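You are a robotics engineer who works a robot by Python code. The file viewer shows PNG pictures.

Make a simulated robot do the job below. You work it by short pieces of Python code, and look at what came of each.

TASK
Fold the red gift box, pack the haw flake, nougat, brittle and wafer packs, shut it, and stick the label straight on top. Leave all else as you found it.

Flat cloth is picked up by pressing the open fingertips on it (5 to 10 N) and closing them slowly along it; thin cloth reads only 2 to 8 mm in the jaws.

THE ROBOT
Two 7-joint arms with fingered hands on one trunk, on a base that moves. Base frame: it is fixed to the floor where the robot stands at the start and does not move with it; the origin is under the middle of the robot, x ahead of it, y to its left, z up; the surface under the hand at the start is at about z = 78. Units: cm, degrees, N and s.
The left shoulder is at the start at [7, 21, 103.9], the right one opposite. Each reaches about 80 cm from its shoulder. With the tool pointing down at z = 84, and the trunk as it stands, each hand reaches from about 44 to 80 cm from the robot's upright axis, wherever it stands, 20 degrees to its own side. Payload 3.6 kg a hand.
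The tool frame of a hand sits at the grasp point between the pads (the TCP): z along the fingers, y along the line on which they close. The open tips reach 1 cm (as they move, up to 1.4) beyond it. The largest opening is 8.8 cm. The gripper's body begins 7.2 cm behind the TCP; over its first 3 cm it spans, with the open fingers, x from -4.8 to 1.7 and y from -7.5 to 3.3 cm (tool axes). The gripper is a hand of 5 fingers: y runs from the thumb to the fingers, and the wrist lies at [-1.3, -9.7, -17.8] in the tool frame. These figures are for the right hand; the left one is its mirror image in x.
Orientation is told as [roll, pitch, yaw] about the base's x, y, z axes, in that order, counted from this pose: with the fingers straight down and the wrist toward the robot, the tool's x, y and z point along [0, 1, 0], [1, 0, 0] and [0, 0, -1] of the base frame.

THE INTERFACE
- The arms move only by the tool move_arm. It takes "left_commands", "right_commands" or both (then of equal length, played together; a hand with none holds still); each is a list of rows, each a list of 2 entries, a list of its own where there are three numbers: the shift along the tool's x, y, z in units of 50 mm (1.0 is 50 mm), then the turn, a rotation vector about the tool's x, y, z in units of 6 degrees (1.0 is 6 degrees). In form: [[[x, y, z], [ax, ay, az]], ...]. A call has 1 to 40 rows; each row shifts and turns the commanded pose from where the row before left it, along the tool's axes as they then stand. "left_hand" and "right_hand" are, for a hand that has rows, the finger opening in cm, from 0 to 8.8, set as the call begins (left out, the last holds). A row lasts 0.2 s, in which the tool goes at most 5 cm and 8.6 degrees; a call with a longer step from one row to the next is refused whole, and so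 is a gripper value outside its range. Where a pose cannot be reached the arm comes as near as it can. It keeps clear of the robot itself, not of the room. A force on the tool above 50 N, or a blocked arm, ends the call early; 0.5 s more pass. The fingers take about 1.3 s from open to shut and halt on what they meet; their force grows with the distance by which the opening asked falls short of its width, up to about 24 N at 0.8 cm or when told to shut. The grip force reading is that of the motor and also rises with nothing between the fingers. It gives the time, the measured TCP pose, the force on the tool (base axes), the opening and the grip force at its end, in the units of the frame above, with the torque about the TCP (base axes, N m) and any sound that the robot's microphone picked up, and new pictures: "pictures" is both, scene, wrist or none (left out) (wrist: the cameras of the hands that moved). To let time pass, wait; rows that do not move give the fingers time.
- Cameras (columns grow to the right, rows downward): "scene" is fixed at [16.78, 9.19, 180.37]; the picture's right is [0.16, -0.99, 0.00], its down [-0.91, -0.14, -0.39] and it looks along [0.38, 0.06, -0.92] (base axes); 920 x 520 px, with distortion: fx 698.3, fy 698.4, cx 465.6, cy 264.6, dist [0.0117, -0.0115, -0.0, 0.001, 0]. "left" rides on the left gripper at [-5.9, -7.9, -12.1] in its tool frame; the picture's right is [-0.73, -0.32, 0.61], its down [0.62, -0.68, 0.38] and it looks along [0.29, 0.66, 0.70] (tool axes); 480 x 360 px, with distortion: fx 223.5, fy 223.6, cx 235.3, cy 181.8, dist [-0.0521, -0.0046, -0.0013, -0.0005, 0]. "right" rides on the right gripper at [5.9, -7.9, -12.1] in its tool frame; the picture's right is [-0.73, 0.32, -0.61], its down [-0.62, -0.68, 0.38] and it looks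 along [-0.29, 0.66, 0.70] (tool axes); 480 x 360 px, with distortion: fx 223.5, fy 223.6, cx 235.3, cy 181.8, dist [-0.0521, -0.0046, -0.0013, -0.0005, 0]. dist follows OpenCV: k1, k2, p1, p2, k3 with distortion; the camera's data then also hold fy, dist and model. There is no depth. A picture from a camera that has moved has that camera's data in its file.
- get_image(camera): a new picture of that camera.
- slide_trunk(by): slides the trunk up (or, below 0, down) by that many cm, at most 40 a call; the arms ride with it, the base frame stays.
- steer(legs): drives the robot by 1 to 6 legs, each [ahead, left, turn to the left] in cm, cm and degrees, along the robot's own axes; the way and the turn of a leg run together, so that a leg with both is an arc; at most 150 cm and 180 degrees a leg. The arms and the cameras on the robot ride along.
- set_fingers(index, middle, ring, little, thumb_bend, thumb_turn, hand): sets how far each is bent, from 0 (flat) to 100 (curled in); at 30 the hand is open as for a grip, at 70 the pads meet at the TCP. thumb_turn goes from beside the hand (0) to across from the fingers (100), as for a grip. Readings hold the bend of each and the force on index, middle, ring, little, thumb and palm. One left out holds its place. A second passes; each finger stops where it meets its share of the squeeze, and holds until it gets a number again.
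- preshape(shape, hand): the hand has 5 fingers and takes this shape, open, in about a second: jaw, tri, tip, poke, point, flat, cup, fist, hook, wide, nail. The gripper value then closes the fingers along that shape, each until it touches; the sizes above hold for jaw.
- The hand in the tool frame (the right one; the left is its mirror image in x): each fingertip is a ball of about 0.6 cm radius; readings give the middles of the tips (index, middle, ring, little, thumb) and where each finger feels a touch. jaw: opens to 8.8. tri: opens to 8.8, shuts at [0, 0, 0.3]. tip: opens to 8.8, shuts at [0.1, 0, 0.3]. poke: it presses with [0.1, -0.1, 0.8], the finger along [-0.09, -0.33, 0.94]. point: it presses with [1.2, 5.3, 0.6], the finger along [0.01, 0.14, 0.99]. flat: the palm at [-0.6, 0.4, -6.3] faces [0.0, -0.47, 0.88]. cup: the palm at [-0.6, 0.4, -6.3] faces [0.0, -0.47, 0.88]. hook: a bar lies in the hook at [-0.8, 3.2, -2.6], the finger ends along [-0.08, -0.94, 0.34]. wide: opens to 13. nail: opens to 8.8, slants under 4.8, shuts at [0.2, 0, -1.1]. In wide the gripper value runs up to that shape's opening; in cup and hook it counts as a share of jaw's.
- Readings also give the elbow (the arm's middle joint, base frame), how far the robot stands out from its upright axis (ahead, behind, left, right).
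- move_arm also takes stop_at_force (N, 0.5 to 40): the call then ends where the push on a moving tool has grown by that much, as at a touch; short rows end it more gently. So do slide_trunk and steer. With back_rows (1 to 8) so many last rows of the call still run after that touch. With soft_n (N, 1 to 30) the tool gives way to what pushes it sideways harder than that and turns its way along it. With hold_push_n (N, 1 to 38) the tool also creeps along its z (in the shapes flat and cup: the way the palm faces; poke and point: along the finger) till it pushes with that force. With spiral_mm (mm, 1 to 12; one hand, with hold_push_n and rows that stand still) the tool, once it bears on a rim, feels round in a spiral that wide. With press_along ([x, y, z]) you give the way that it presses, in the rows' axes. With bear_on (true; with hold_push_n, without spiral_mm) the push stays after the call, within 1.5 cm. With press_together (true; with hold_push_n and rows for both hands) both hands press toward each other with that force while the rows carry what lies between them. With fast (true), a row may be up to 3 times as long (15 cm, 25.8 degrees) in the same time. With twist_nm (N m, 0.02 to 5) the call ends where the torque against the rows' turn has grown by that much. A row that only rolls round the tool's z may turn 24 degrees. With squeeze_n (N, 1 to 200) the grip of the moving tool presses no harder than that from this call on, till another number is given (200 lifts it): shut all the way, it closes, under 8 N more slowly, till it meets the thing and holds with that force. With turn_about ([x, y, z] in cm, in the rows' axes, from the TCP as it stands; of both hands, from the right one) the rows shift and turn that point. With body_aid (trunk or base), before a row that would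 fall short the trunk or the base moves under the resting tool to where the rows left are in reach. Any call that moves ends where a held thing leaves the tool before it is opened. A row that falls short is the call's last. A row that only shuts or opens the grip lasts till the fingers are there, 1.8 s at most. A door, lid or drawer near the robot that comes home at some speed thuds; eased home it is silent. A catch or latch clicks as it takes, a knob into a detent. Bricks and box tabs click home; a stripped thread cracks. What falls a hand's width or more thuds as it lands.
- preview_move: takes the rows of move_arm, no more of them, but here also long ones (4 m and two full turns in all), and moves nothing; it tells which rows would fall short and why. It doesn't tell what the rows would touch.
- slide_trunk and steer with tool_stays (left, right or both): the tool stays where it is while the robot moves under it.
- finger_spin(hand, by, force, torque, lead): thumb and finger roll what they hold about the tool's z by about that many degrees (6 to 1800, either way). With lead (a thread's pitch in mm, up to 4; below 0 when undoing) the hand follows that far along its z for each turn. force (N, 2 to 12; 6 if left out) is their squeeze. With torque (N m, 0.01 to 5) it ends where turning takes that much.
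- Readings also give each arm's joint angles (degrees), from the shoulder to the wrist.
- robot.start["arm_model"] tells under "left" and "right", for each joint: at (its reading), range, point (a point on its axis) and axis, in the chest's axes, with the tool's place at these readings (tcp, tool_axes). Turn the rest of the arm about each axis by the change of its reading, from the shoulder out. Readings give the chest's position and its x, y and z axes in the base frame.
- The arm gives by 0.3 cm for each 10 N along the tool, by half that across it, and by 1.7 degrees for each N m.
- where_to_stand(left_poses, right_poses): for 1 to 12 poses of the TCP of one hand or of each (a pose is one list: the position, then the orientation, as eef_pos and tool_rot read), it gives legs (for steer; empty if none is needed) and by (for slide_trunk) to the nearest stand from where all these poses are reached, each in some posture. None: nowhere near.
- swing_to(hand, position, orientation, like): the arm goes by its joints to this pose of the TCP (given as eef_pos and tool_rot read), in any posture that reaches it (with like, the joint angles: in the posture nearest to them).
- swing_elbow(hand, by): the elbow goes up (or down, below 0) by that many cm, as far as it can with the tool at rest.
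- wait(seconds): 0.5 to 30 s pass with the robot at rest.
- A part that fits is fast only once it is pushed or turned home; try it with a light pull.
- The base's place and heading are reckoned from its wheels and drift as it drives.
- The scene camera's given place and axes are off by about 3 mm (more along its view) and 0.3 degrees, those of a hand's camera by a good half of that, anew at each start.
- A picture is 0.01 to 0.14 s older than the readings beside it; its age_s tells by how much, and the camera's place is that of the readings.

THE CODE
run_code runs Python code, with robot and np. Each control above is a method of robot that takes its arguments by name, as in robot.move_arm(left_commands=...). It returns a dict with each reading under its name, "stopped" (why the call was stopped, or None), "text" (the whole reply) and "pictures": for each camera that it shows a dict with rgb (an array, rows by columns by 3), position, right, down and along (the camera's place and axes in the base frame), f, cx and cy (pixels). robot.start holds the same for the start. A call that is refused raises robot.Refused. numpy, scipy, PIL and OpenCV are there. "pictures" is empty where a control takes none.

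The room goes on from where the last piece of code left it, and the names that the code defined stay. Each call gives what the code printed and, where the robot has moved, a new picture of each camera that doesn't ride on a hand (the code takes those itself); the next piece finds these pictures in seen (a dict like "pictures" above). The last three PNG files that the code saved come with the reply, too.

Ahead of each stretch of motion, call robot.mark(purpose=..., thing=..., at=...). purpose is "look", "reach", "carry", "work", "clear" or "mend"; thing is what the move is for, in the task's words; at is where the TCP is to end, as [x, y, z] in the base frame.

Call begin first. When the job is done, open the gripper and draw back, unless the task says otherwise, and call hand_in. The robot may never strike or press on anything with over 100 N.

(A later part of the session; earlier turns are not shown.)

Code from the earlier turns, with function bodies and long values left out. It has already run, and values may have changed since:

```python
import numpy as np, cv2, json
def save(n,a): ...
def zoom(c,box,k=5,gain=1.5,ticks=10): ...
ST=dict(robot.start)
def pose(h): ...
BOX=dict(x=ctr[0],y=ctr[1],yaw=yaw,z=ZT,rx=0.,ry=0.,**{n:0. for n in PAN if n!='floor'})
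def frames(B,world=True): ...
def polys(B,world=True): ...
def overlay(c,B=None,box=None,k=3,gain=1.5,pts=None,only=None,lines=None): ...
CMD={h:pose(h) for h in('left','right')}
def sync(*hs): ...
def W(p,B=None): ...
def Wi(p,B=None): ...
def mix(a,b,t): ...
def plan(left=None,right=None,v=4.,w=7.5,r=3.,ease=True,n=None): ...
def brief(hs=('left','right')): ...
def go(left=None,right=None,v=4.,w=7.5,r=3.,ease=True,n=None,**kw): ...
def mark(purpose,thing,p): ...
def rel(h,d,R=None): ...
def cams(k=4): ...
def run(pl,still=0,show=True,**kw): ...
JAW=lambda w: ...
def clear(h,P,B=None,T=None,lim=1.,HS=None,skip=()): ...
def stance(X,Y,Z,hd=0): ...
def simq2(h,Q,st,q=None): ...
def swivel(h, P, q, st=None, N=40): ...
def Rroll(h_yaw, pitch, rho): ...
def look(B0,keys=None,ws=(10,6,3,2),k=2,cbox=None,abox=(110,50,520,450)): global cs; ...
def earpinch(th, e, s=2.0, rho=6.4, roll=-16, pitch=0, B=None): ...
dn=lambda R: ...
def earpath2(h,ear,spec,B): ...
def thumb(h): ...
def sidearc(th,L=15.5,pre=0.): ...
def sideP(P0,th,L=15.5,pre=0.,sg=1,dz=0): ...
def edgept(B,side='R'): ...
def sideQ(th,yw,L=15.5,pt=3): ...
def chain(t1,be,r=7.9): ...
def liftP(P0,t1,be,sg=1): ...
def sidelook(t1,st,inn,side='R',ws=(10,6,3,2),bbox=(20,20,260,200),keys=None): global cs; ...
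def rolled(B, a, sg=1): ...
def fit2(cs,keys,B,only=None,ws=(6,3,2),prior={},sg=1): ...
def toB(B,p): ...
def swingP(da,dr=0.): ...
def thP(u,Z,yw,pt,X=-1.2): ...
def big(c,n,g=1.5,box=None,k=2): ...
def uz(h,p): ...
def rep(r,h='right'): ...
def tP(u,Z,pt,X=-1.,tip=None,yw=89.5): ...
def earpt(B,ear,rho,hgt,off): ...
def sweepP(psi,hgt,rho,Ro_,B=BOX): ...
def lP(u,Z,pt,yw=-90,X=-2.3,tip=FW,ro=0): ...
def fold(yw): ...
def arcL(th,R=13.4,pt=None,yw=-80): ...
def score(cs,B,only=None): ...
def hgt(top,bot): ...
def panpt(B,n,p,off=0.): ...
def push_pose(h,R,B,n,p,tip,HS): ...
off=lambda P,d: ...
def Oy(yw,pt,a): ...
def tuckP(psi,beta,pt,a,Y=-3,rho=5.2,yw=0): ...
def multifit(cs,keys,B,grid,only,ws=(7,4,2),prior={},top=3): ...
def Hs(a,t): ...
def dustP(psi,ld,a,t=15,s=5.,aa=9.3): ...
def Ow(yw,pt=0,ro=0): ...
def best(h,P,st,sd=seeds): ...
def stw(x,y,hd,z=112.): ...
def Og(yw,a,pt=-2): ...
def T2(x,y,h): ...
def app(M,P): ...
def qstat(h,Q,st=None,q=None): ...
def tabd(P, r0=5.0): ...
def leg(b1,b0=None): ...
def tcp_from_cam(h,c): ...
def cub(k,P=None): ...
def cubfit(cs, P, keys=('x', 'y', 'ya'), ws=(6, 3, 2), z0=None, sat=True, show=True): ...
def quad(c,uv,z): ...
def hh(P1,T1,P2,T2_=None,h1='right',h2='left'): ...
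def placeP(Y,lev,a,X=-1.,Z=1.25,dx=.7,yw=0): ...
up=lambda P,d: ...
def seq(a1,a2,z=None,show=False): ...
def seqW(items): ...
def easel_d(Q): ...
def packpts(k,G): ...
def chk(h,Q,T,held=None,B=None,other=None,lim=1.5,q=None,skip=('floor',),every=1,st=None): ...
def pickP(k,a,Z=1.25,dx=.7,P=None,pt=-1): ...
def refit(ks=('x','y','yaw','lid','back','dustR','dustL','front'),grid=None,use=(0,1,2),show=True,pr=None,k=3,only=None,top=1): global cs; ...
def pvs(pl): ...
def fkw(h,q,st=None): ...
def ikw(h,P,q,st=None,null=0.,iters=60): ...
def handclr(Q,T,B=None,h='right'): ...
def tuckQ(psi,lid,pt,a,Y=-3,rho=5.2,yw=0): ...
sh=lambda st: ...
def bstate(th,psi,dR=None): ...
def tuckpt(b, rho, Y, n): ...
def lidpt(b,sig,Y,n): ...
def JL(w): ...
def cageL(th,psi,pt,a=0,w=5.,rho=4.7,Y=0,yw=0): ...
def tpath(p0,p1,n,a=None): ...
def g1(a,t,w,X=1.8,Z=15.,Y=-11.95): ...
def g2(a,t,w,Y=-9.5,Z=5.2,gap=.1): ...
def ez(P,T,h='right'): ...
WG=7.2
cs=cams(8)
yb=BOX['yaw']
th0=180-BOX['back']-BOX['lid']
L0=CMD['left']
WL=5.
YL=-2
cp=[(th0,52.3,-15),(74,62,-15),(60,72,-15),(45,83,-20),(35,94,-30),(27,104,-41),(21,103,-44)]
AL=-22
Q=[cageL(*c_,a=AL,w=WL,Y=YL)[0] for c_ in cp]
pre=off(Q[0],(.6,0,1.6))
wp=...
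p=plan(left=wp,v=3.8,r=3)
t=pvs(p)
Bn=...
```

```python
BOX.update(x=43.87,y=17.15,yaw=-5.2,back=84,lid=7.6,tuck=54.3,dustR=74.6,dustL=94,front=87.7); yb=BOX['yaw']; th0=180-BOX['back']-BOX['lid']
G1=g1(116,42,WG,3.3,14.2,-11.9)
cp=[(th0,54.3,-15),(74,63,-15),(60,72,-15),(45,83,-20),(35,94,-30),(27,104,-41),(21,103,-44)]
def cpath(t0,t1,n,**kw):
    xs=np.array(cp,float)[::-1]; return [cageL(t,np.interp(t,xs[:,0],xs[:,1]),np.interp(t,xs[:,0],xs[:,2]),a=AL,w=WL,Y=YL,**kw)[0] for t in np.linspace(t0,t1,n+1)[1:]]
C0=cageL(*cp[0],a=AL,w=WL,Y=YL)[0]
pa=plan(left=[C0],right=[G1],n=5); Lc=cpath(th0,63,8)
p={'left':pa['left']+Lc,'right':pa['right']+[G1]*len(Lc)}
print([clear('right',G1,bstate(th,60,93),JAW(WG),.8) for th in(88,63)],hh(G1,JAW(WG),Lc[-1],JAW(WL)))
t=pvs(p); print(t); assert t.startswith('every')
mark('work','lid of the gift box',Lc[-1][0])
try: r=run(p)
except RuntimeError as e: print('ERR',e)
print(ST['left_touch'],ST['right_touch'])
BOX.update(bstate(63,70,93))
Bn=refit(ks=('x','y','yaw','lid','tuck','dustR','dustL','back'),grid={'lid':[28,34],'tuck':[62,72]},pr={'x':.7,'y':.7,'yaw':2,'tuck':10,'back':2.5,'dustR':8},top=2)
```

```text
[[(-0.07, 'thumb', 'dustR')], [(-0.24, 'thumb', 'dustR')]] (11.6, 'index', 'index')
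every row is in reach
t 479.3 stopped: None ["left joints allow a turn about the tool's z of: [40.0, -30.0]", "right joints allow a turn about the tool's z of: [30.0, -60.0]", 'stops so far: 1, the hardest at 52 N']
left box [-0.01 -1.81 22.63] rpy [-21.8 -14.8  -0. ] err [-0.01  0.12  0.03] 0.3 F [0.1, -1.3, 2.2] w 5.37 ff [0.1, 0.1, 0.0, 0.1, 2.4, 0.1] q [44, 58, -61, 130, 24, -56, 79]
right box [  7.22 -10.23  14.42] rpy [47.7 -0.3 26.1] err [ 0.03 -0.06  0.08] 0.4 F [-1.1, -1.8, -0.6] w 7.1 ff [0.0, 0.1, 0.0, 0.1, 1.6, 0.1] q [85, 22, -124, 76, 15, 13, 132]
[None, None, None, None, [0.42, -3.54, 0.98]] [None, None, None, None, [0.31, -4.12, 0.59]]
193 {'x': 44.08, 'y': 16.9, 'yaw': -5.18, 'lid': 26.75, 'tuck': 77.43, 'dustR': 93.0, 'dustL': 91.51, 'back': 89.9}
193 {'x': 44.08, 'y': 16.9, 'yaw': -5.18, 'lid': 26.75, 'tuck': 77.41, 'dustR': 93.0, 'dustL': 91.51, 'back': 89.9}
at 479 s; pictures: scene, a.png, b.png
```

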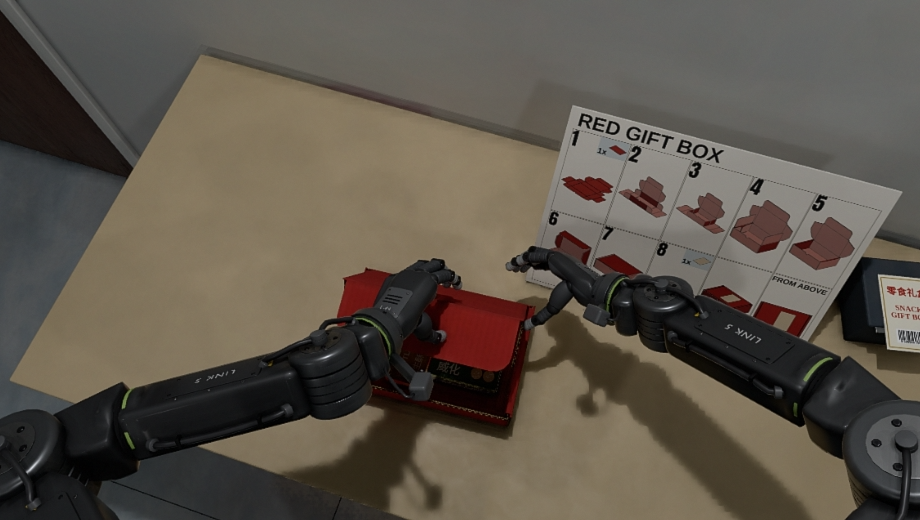

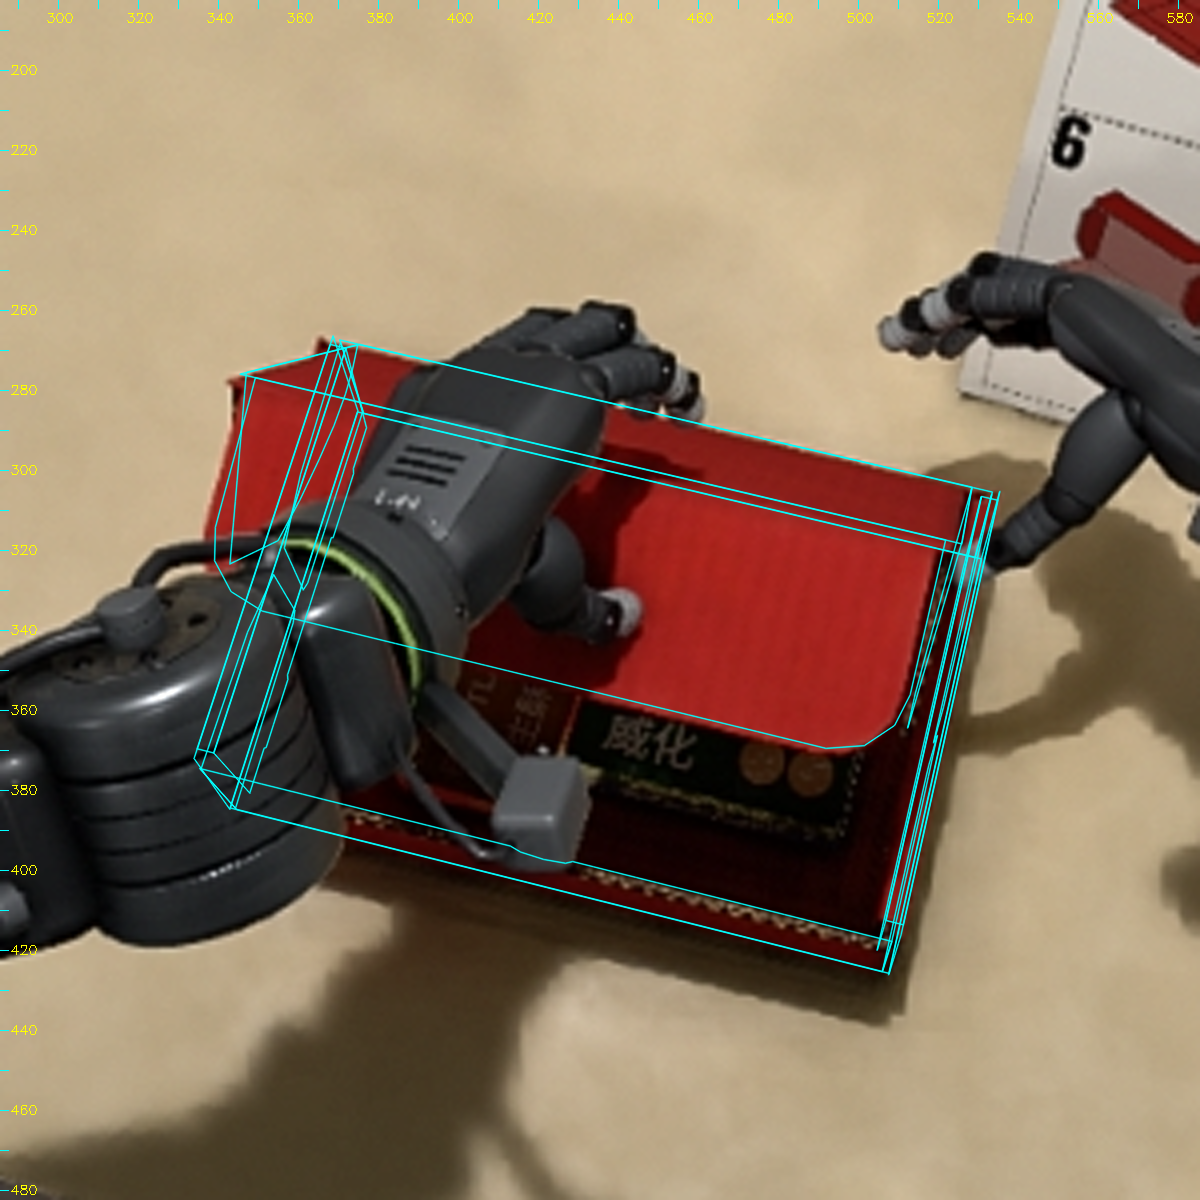

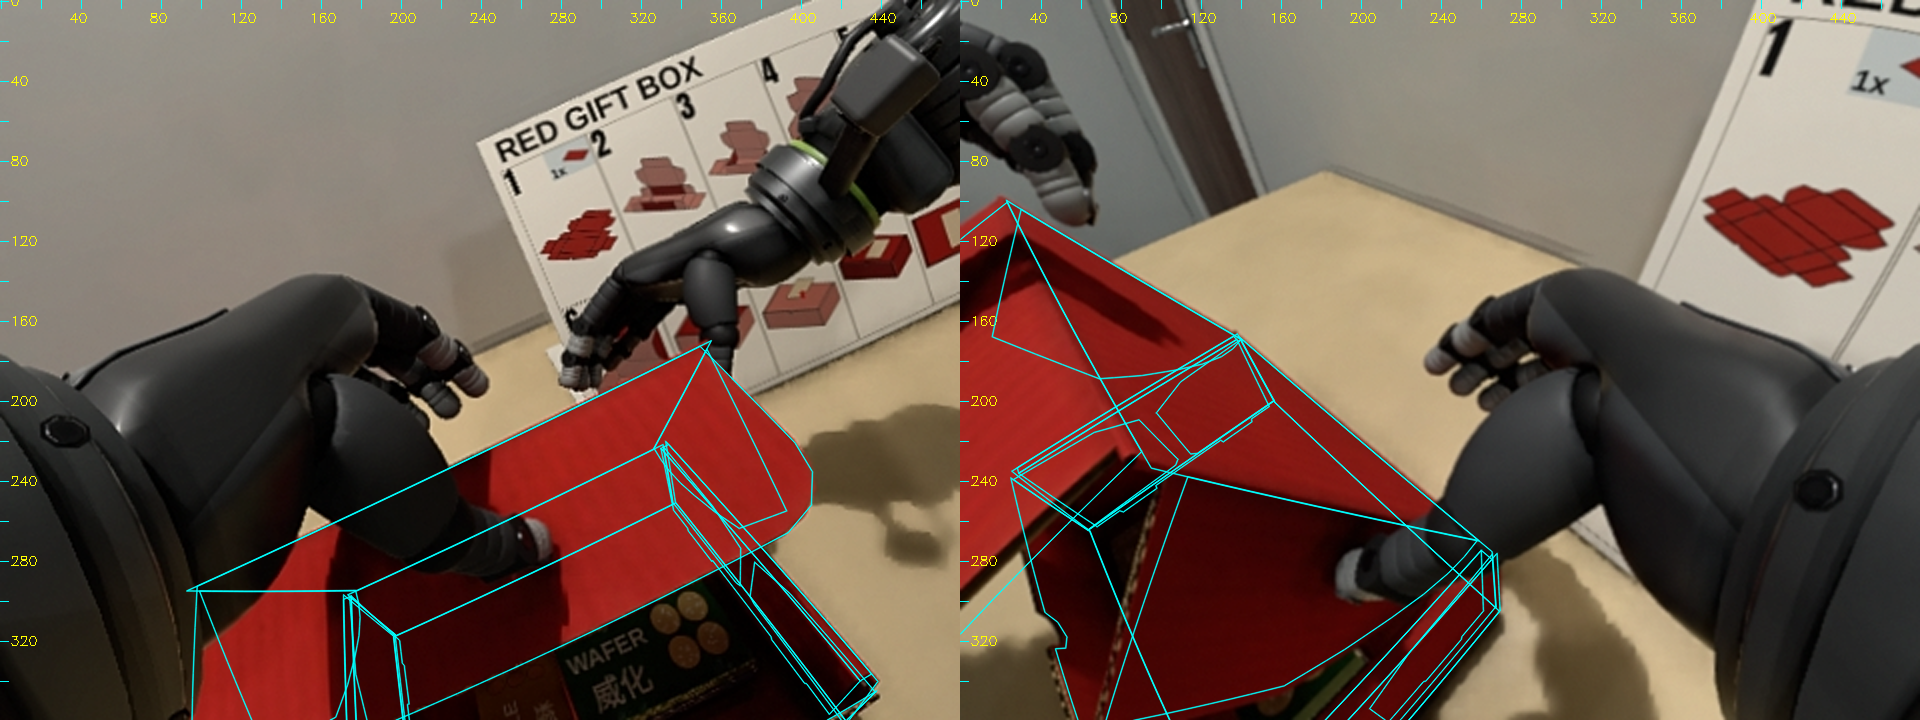

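```python
BOX.update(x=44.0,y=17.02,yaw=-5.2,back=89.9,lid=26.8,tuck=77.4,dustR=93,dustL=93); yb=BOX['yaw']
def tipw(h,i): P=pose(h); return P[0]+P[1]@np.array(ST[h+'_fingertips'][i])
def inpan(p,n,B=None): R,t=frames(B or BOX)[n]; return R.T@(p-t)
print('thumb on tuck',(inpan(tipw('left',4),'tuck')-[31.2,0,0]).round(2),ST['left_fingertips'][4],'fingers on lid',[(inpan(tipw('left',i),'lid')-[31.2,0,0]).round(2).tolist() for i in range(3)])
print('right thumb',Wi(tipw('right',4)).round(2),'index',Wi(tipw('right',0)).round(2))
cs=cams(6); save('a.png',zoom(cs[2],(130,240,300,360),8,3)); save('b.png',zoom(cs[1],(330,150,480,360),5,2.5))
```

```text
thumb on tuck [ 4.24 -1.83 -0.91] [0.0, -3.32, 0.37] fingers on lid [[0.71, -2.27, -2.28], [0.33, -0.92, -2.19], [0.07, 0.49, -2.16]]
right thumb [  3.14 -11.88  14.28] index [10.61 -7.67 14.6 ]
at 479 s; pictures: a.png, b.png
```

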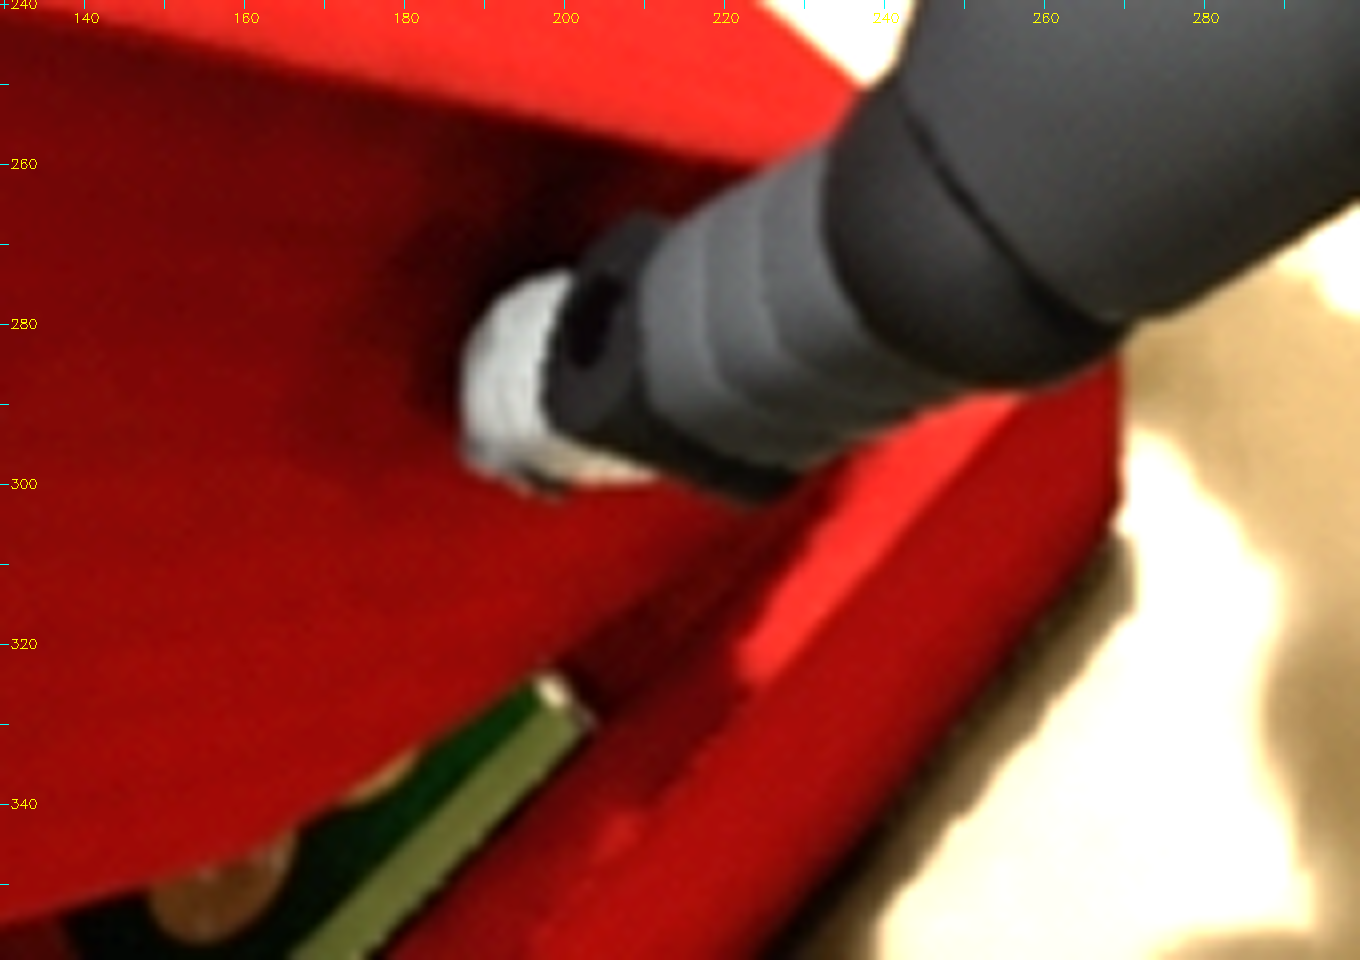

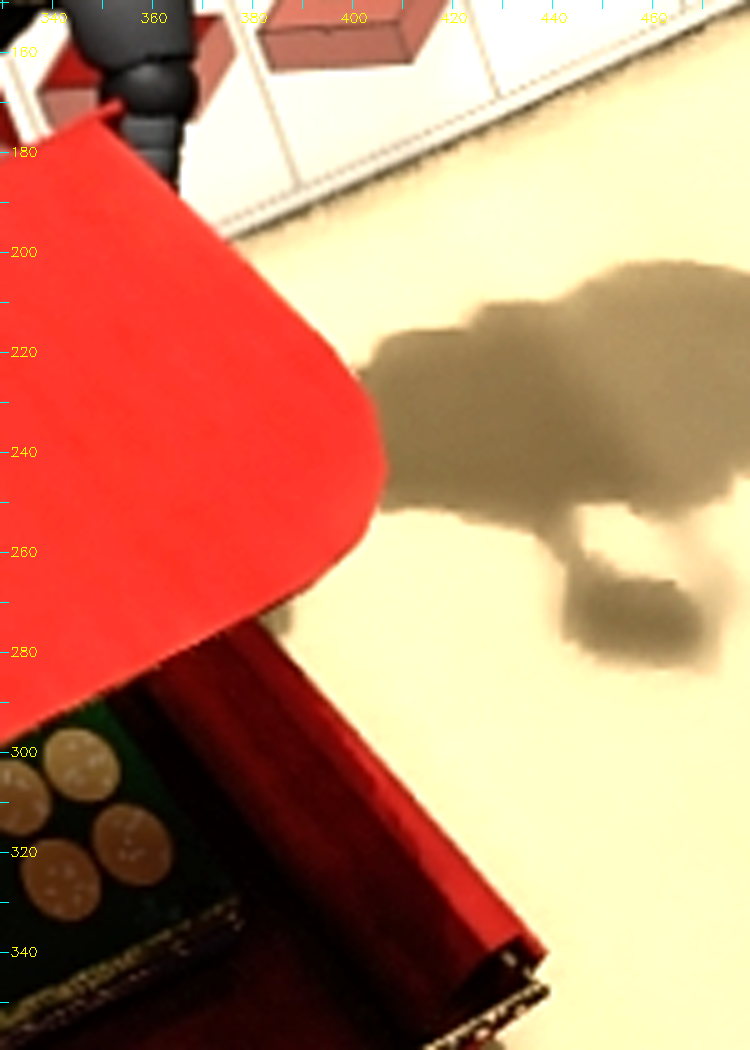

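```python
def cageL(th,psi,pt,a=0,w=5.,rho=4.3,Y=0,yw=0,n=.88,tip=(0,-3.35,.37)):
    b=bstate(th,psi,89); R=Oy(yw,pt,a); return (tuckpt(b,rho,Y,n)-R@np.array(tip),R),b
YL=-1.95
cp=[(63.3,77.4,-15),(45,86,-20),(35,95,-30),(27,105,-41),(20,103,-44)]
print(Wi(cageL(*cp[0],a=AL,Y=YL)[0][0]).round(2),Wi(CMD['left'][0]).round(2))
G1b=g1(118,42,WG,1.9,10.6,-11.95); G2=g2(122,42,WG,-9.5,5.8,.05); G1c=off(mix(G1b,G2,.35),(.3,-1.3,.6))
Lc=cpath(63.3,50,5)+cpath(50,42,5)
Rc_=plan(right=[G1b],n=5,ease=False)['right']; sv=CMD['right']; CMD['right']=G1b; Rc_+=plan(right=[G1c,off(G2,(.4,0,0)),G2],n=5,r=1,ease=False)['right']; CMD['right']=sv
ths=list(np.linspace(63.3,50,6)[1:])+list(np.linspace(50,42,6)[1:])
for th,P,L in zip(ths,Rc_,Lc): print(round(th),Wi(P[0]).round(1),clear('right',P,bstate(th,85,92),JAW(WG),.7),'|',clear('left',L,bstate(th,np.interp(th,[35,45,63.3],[95,86,77.4]),92),JAW(WL),.5)[:3])
p={'left':Lc,'right':Rc_}; t=pvs(p); print(t)
```

```text
[-0.18 -1.81 22.6 ] [-0.13 -1.81 22.59]
61 [  6.8 -10.1  13.6] [(-0.37, 'thumb', 'dustR'), (0.57, 'thumb', 'lid')] | [(0.37, 'thumb', 'tuck')]
58 [  6.5 -10.1  12.9] [(-0.33, 'thumb', 'dustR')] | [(0.36, 'thumb', 'tuck')]
55 [  6.3 -10.1  12.2] [(-0.29, 'thumb', 'dustR')] | [(0.35, 'thumb', 'tuck')]
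53 [  6.  -10.1  11.5] [(-0.24, 'thumb', 'dustR')] | [(0.33, 'thumb', 'tuck')]
50 [  5.7 -10.1  10.7] [(-0.2, 'thumb', 'dustR')] | [(0.32, 'thumb', 'tuck')]
48 [  5.9 -11.2  10.1] [] | [(0.31, 'thumb', 'tuck')]
47 [  6.  -12.    9.2] [] | [(0.3, 'thumb', 'tuck')]
45 [  6.  -12.2   7.9] [(0.68, 'index', 'back'), (0.68, 'index', 'lid')] | [(0.3, 'thumb', 'tuck')]
44 [  6.  -12.2   6.6] [(0.54, 'index', 'back')] | [(0.29, 'thumb', 'tuck')]
42 [  5.7 -12.2   5.6] [(0.13, 'index', 'back'), (0.62, 'middle', 'back')] | [(0.28, 'thumb', 'tuck')]
every row is in reach
at 479 s; pictures: scene
```

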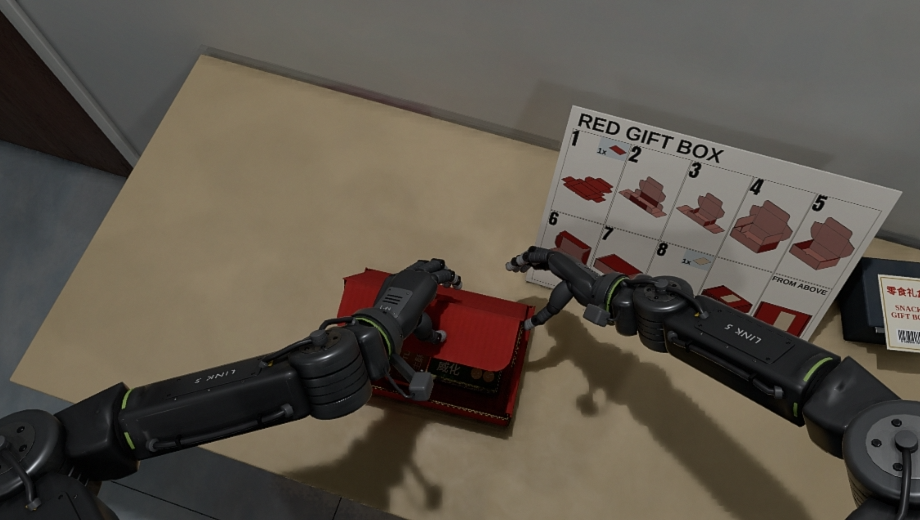

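```python
mark('work','lid of the gift box',Lc[-1][0])
try: r=run(p)
except RuntimeError as e: print('ERR',e)
print(ST['left_touch'],ST['right_touch'])
BOX.update(bstate(42,88,88))
Bn=refit(ks=('x','y','yaw','lid','tuck','dustR','back'),grid={'lid':[45,50],'tuck':[84,92]},pr={'x':.7,'y':.7,'yaw':2,'tuck':10,'back':2.5,'dustR':4},top=2)
print('thumb on tuck',(inpan(tipw('left',4),'tuck',Bn)-[31.2,0,0]).round(2),ST['left_fingertips'][4],'fingers on lid',[(inpan(tipw('left',i),'lid',Bn)-[31.2,0,0]).round(2).tolist() for i in range(3)])
print('right index',Wi(tipw('right',0),Bn).round(2))
```

```text
t 481.9 stopped: None ["left joints allow a turn about the tool's z of: [310.0, -30.0]", "right joints allow a turn about the tool's z of: [30.0, -30.0]", 'stops so far: 1, the hardest at 52 N']
left box [-4.32 -1.78 17.14] rpy [-21.9 -23.    0.2] err [-0.09  0.04 -0.03] 0.3 F [-1.5, 0.0, 3.1] w 4.99 ff [0.0, 0.1, 0.1, 0.0, 2.8, 0.0] q [26, 60, -62, 133, -7, -49, 91]
right box [  5.65 -12.21   5.7 ] rpy [48.3  0.1 32. ] err [-0.   -0.01  0.07] 0.3 F [1.7, -0.3, -0.7] w 7.22 ff [0.4, 0.0, 0.1, 0.0, 0.0, 0.0] q [71, 19, -121, 58, 12, 26, 124]
[None, None, None, None, [0.53, -3.48, 0.94]] [[0.68, 3.82, 0.52], None, None, None, None]
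220 {'x': 43.95, 'y': 17.18, 'yaw': -4.72, 'lid': 48.58, 'tuck': 83.18, 'dustR': 88.0, 'back': 89.89}
220 {'x': 43.95, 'y': 17.18, 'yaw': -4.72, 'lid': 48.57, 'tuck': 83.17, 'dustR': 88.0, 'back': 89.9}
thumb on tuck [ 4.12 -1.96 -0.63] [0.0, -3.21, 0.2] fingers on lid [[-1.51, -2.49, -1.57], [-1.87, -1.14, -1.4], [-2.13, 0.26, -1.32]]
right index [ 8.9  -9.65  5.86]
at 482 s; pictures: scene, a.png, b.png
```

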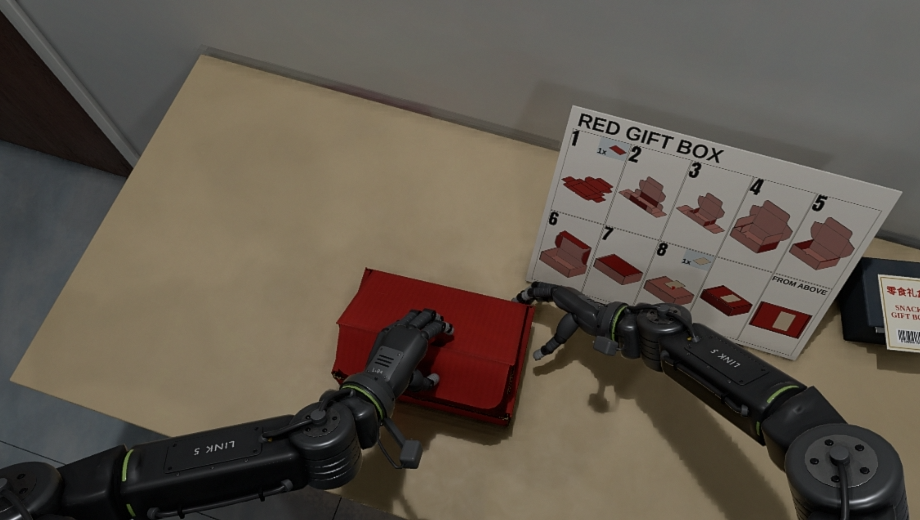

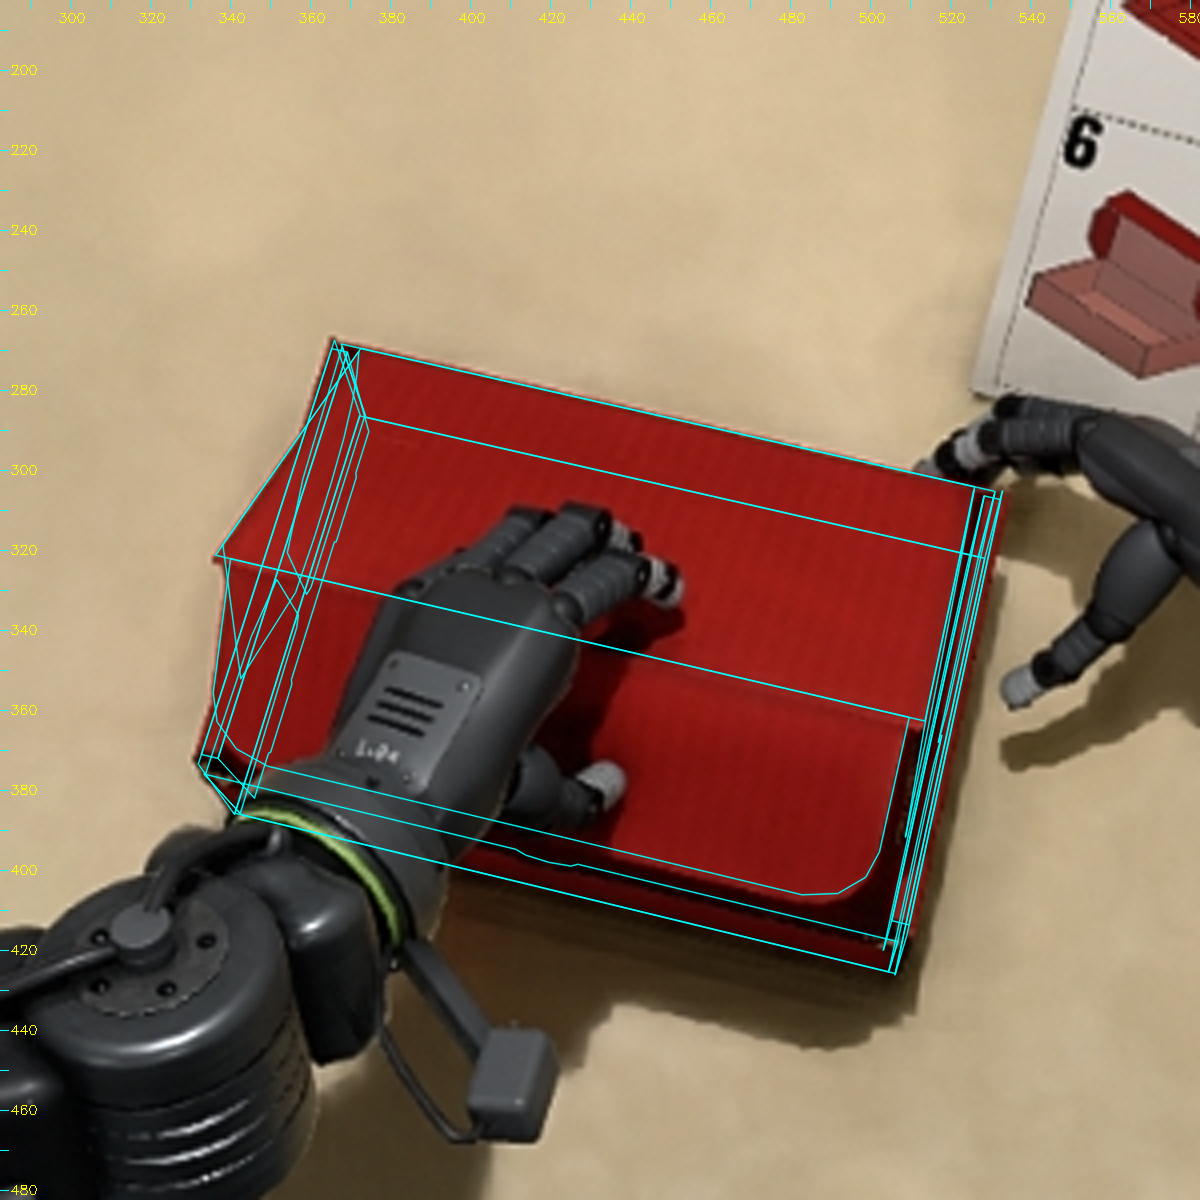

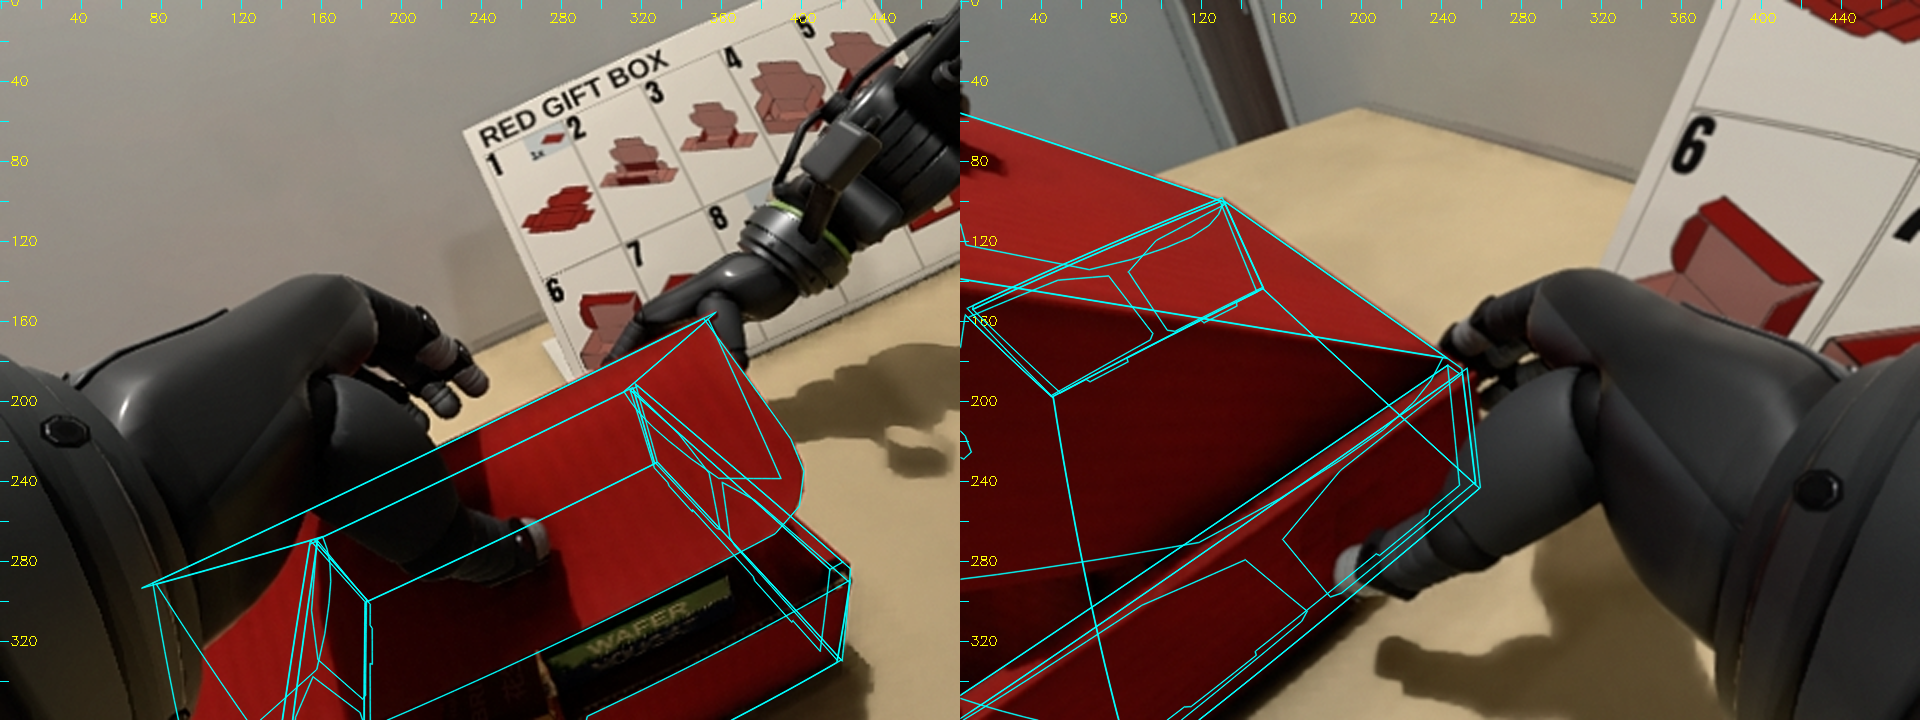

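```python
BOX.update(x=43.95,y=17.15,yaw=-4.8,back=89.9,lid=48.6,tuck=83.2,dustR=88,dustL=94); yb=BOX['yaw']
kw=dict(rho=4.15,n=.6,tip=(0,-3.28,.2))
def ptfor(th,psi,gap):
    best_=None
    for pt in np.arange(-60,0,.5):
        P,b=cageL(th,psi,pt,a=AL,w=WL,Y=YL,**kw); g=min(-inpan(P[0]+P[1]@t,'lid',b)[2] for t in np.array(ST['left_fingertips'][:3]))-.6
        if best_ is None or abs(g-gap)<best_[0]: best_=(abs(g-gap),pt)
    return best_[1]
cp=[(41.5,83.2,-23)]+[(th,ps,ptfor(th,ps,g)) for th,ps,g in((35,94,.45),(28.5,106,.2),(22,105,.1))]; print(cp)
print(Wi(cageL(*cp[0],a=AL,Y=YL,**kw)[0][0]).round(2),Wi(CMD['left'][0]).round(2))
Lc=cpath(41.5,28.5,7,**kw); p={'left':Lc}
print(clear('left',Lc[-1],bstate(28.5,106),JAW(WL),.8)); t=pvs(p); print(t); assert t.startswith('every')
mark('work','tuck flap of the gift box',Lc[-1][0])
try: r=run(p)
except RuntimeError as e: print('ERR',e)
brief(('right',)); print(ST['left_touch'],ST['right_touch'])
BOX.update(bstate(28.5,104,88))
Bn=refit(ks=('x','y','yaw','lid','tuck','back','front'),grid={'lid':[59,62],'tuck':[98,105]},pr={'x':.7,'y':.7,'yaw':2,'tuck':10,'back':2.5,'dustR':4},top=2)
def status(Bn):
    print('theta',round(180-Bn['back']-Bn['lid'],1),'thumb on tuck',(inpan(tipw('left',4),'tuck',Bn)-[31.2,0,0]).round(2),ST['left_fingertips'][4],'fingers on lid',[(inpan(tipw('left',i),'lid',Bn)-[31.2,0,0]).round(2).tolist() for i in range(3)])
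    print('tuck tip',Wi(tuckpt(Bn,6.95,0,0),Bn).round(2),'front top',Wi(polys(Bn)['front'][np.argmax(polys(Bn)['front'][:,2])],Bn).round(2))
status(Bn)
```

```text
[(41.5, 83.2, -23), (35, 94, np.float64(-27.5)), (28.5, 106, np.float64(-30.0)), (22, 105, np.float64(-35.0))]
[-4.22 -1.88 17.11] [-4.17 -1.91 17.16]
Traceback (most recent call last):
  File "code252", line 11, in <module>
    Lc=cpath(41.5,28.5,7,**kw); p={'left':Lc}
TypeError: cpath() got multiple values for argument 'n'
at 482 s; pictures: none, as the robot has not moved
```

```python
def cpath(t0,t1,N,**kw):
    xs=np.array(cp,float)[::-1]; return [cageL(t,np.interp(t,xs[:,0],xs[:,1]),np.interp(t,xs[:,0],xs[:,2]),a=AL,w=WL,Y=YL,**kw)[0] for t in np.linspace(t0,t1,N+1)[1:]]
def status(Bn):
    print('theta',round(180-Bn['back']-Bn['lid'],1),'thumb on tuck',(inpan(tipw('left',4),'tuck',Bn)-[31.2,0,0]).round(2),ST['left_fingertips'][4],'fingers on lid',[(inpan(tipw('left',i),'lid',Bn)-[31.2,0,0]).round(2).tolist() for i in range(3)])
    print('tuck tip',Wi(tuckpt(Bn,6.95,0,0),Bn).round(2),'front top',Wi(polys(Bn)['front'][np.argmax(polys(Bn)['front'][:,2])],Bn).round(2))
cp=[(41.5,83.2,-23),(35,94,-28),(28.5,106,-33),(22,105,-37)]
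Lc=cpath(41.5,28.5,7,**kw); p={'left':Lc}
print(clear('left',Lc[-1],bstate(28.5,106),JAW(WL),.8)); t=pvs(p); print(t); assert t.startswith('every')
mark('work','tuck flap of the gift box',Lc[-1][0])
try: r=run(p)
except RuntimeError as e: print('ERR',e)
brief(('right',)); print(ST['left_touch'],ST['right_touch'])
BOX.update(bstate(28.5,104,88))
Bn=refit(ks=('x','y','yaw','lid','tuck','back','front'),grid={'lid':[59,62],'tuck':[98,105]},pr={'x':.7,'y':.7,'yaw':2,'tuck':10,'back':2.5,'dustR':4},top=2)
status(Bn)
```

```text
[(-0.15, 'thumb', 'tuck'), (0.42, 'ring', 'lid'), (0.54, 'middle', 'lid'), (0.76, 'little', 'lid'), (0.79, 'index', 'lid')]
every row is in reach
t 484.0 stopped: None ["left joints allow a turn about the tool's z of: [290.0, -70.0]", 'stops so far: 1, the hardest at 52 N']
left box [-4.66 -1.86 13.  ] rpy [-22.1 -32.9   0.2] err [-0.1   0.03 -0.04] 0.2 F [-3.6, 1.7, 1.5] w 5.46 ff [0.0, 0.1, 0.0, 0.0, 4.5, 0.1] q [12, 56, -58, 126, -36, -42, 103]
right box [  5.67 -12.38   5.67] rpy [48.1  0.  31.5] err [ 0.04 -0.02  0.04] 0.1 F [2.6, -1.6, 0.4] w 7.35 ff [2.2, 0.0, 0.0, 0.0, 0.0, 0.0] q [71, 19, -121, 58, 12, 26, 124]
[None, None, None, None, [0.22, -3.01, 0.53]] [[0.65, 3.92, 0.53], None, None, None, None]
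205 {'x': 44.22, 'y': 17.2, 'yaw': -5.57, 'lid': 64.56, 'tuck': 96.55, 'back': 88.73, 'front': 86.67}
205 {'x': 44.22, 'y': 17.2, 'yaw': -5.57, 'lid': 64.57, 'tuck': 96.52, 'back': 88.72, 'front': 86.69}
theta 26.7 thumb on tuck [ 3.98 -2.12 -0.3 ] [0.05, -3.24, 0.33] fingers on lid [[-3.16, -2.53, -1.43], [-3.49, -1.18, -1.21], [-3.71, 0.23, -1.09]]
tuck tip [-8.19 -0.    8.07] front top [-8.53 12.25  7.47]
at 484 s; pictures: scene, a.png, b.png
```

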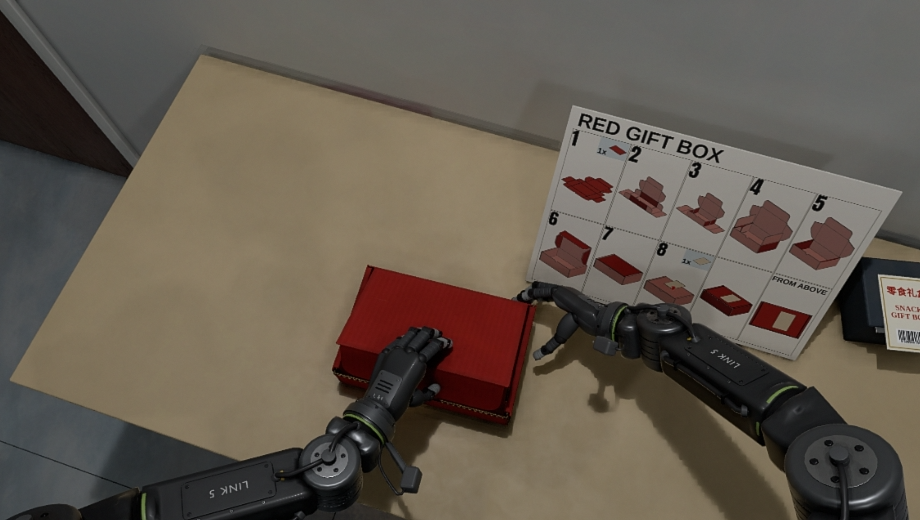

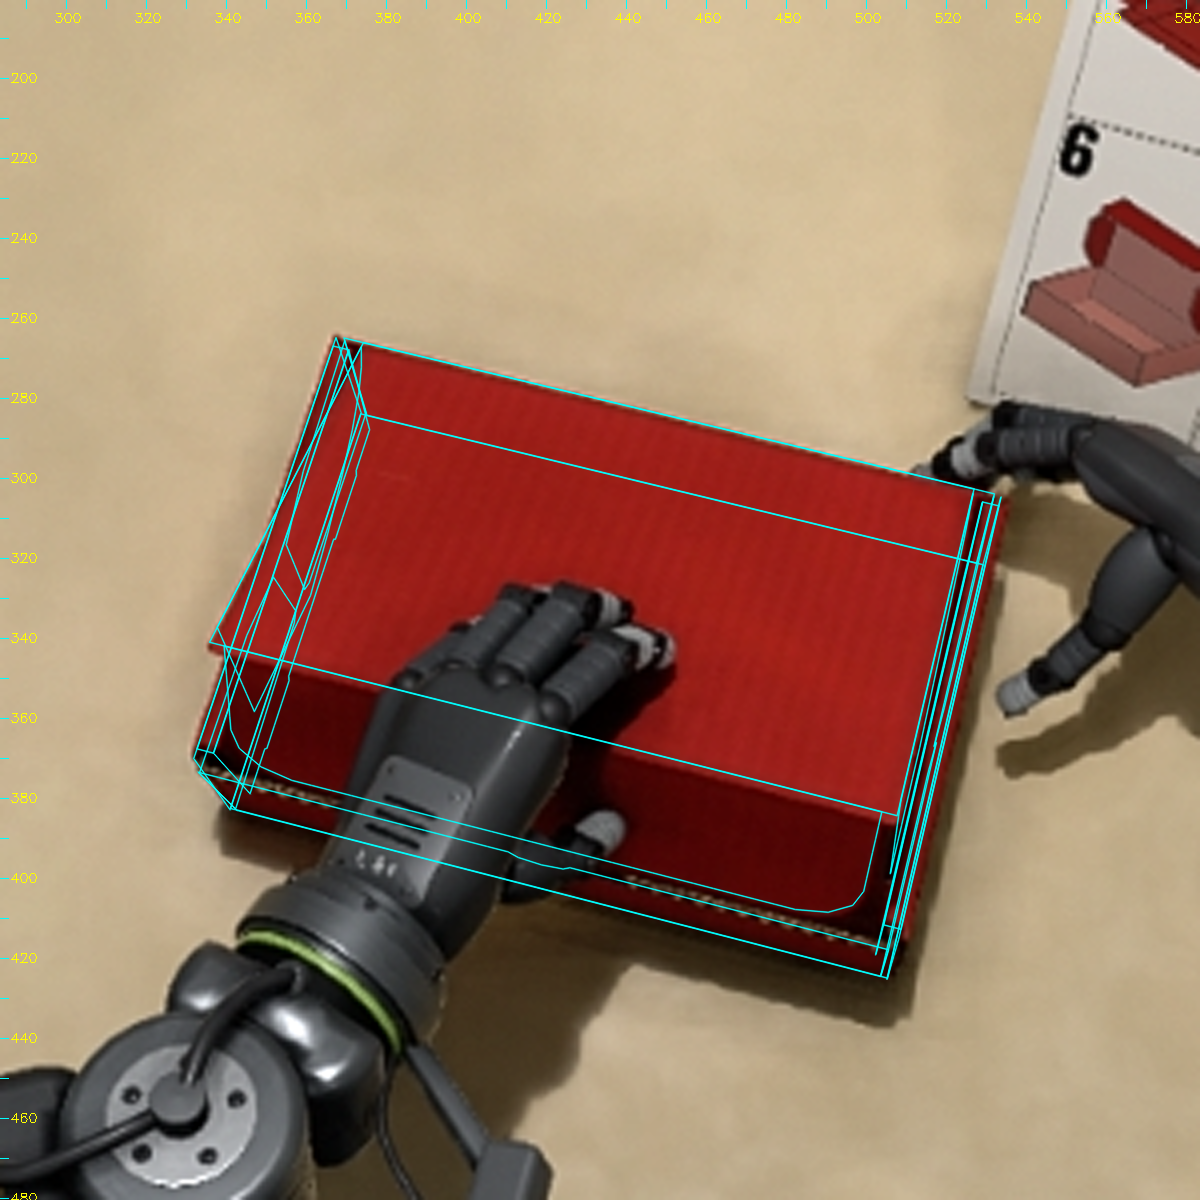

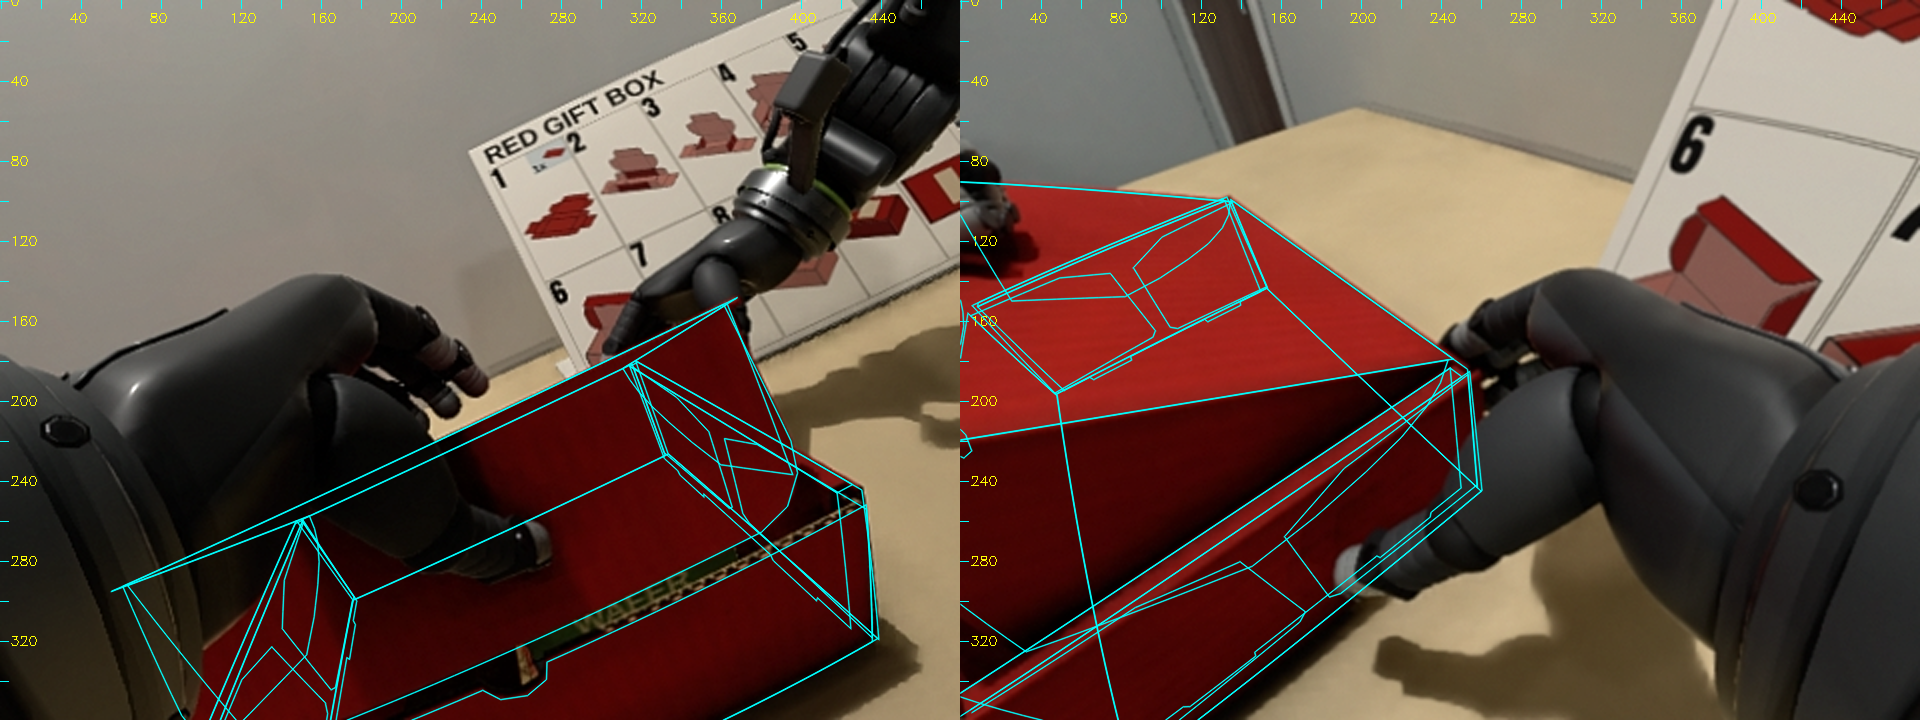

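```python
BOX.update(x=44.2,y=17.18,yaw=-5.5,back=89,lid=64,tuck=99,front=86.7); yb=BOX['yaw']
r=go(left=[rel('left',(.6,0,0))],right=[rel('right',(-.25,0,0))],n=3,ease=False)
print(ST['left_touch'],ST['right_touch'])
BOX.update(tuck=105)
Bn=refit(ks=('x','y','yaw','lid','tuck','back','front'),grid={'lid':[61,64],'tuck':[100,107]},pr={'x':.7,'y':.7,'yaw':2,'tuck':10,'back':2.5,'dustR':4},top=2,show=False)
status(Bn)
save('a.png',overlay(cs[0],Bn,(420,350,540,440),10,2.5,only=('tuck','front'))); save('b.png',np.hstack([zoom(cs[1],(220,140,460,360),4,3),overlay(cs[1],Bn,(220,140,460,360),4,3,only=('tuck','front'))]))
```

```text
t 484.9 stopped: None ["left joints allow a turn about the tool's z of: [290.0, -70.0]", "right joints allow a turn about the tool's z of: [30.0, -30.0]", 'stops so far: 1, the hardest at 52 N']
left box [-4.33 -1.95 12.93] rpy [-22.1 -32.8   0.9] err [-0.15  0.04 -0.11] 0.3 F [-5.0, 0.1, 1.7] w 5.0 ff [0.1, 0.0, 0.1, 0.0, 5.1, 0.0] q [13, 56, -58, 125, -35, -41, 103]
right box [  5.48 -12.36   5.68] rpy [48.1 -0.1 32. ] err [ 0.19 -0.03  0.05] 0.3 F [3.9, -2.1, -0.5] w 7.21 ff [4.1, 0.0, 0.0, 0.0, 0.0, 0.0] q [71, 19, -121, 59, 12, 26, 124]
[None, None, None, None, [0.19, -3.0, 0.54]] [[0.55, 3.97, 0.42], None, None, None, None]
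205 {'x': 44.41, 'y': 17.18, 'yaw': -5.87, 'lid': 62.38, 'tuck': 102.49, 'back': 89.42, 'front': 87.08}
205 {'x': 44.43, 'y': 17.18, 'yaw': -5.87, 'lid': 62.25, 'tuck': 102.41, 'back': 89.55, 'front': 86.82}
theta 28.2 thumb on tuck [ 4.07 -2.15 -0.28] [-0.03, -3.12, 0.17] fingers on lid [[-3.58, -2.52, -1.26], [-3.9, -1.17, -1.04], [-4.12, 0.24, -0.92]]
tuck tip [-7.58  0.    8.26] front top [-8.48 12.25  7.48]
at 485 s; pictures: scene, a.png, b.png
```

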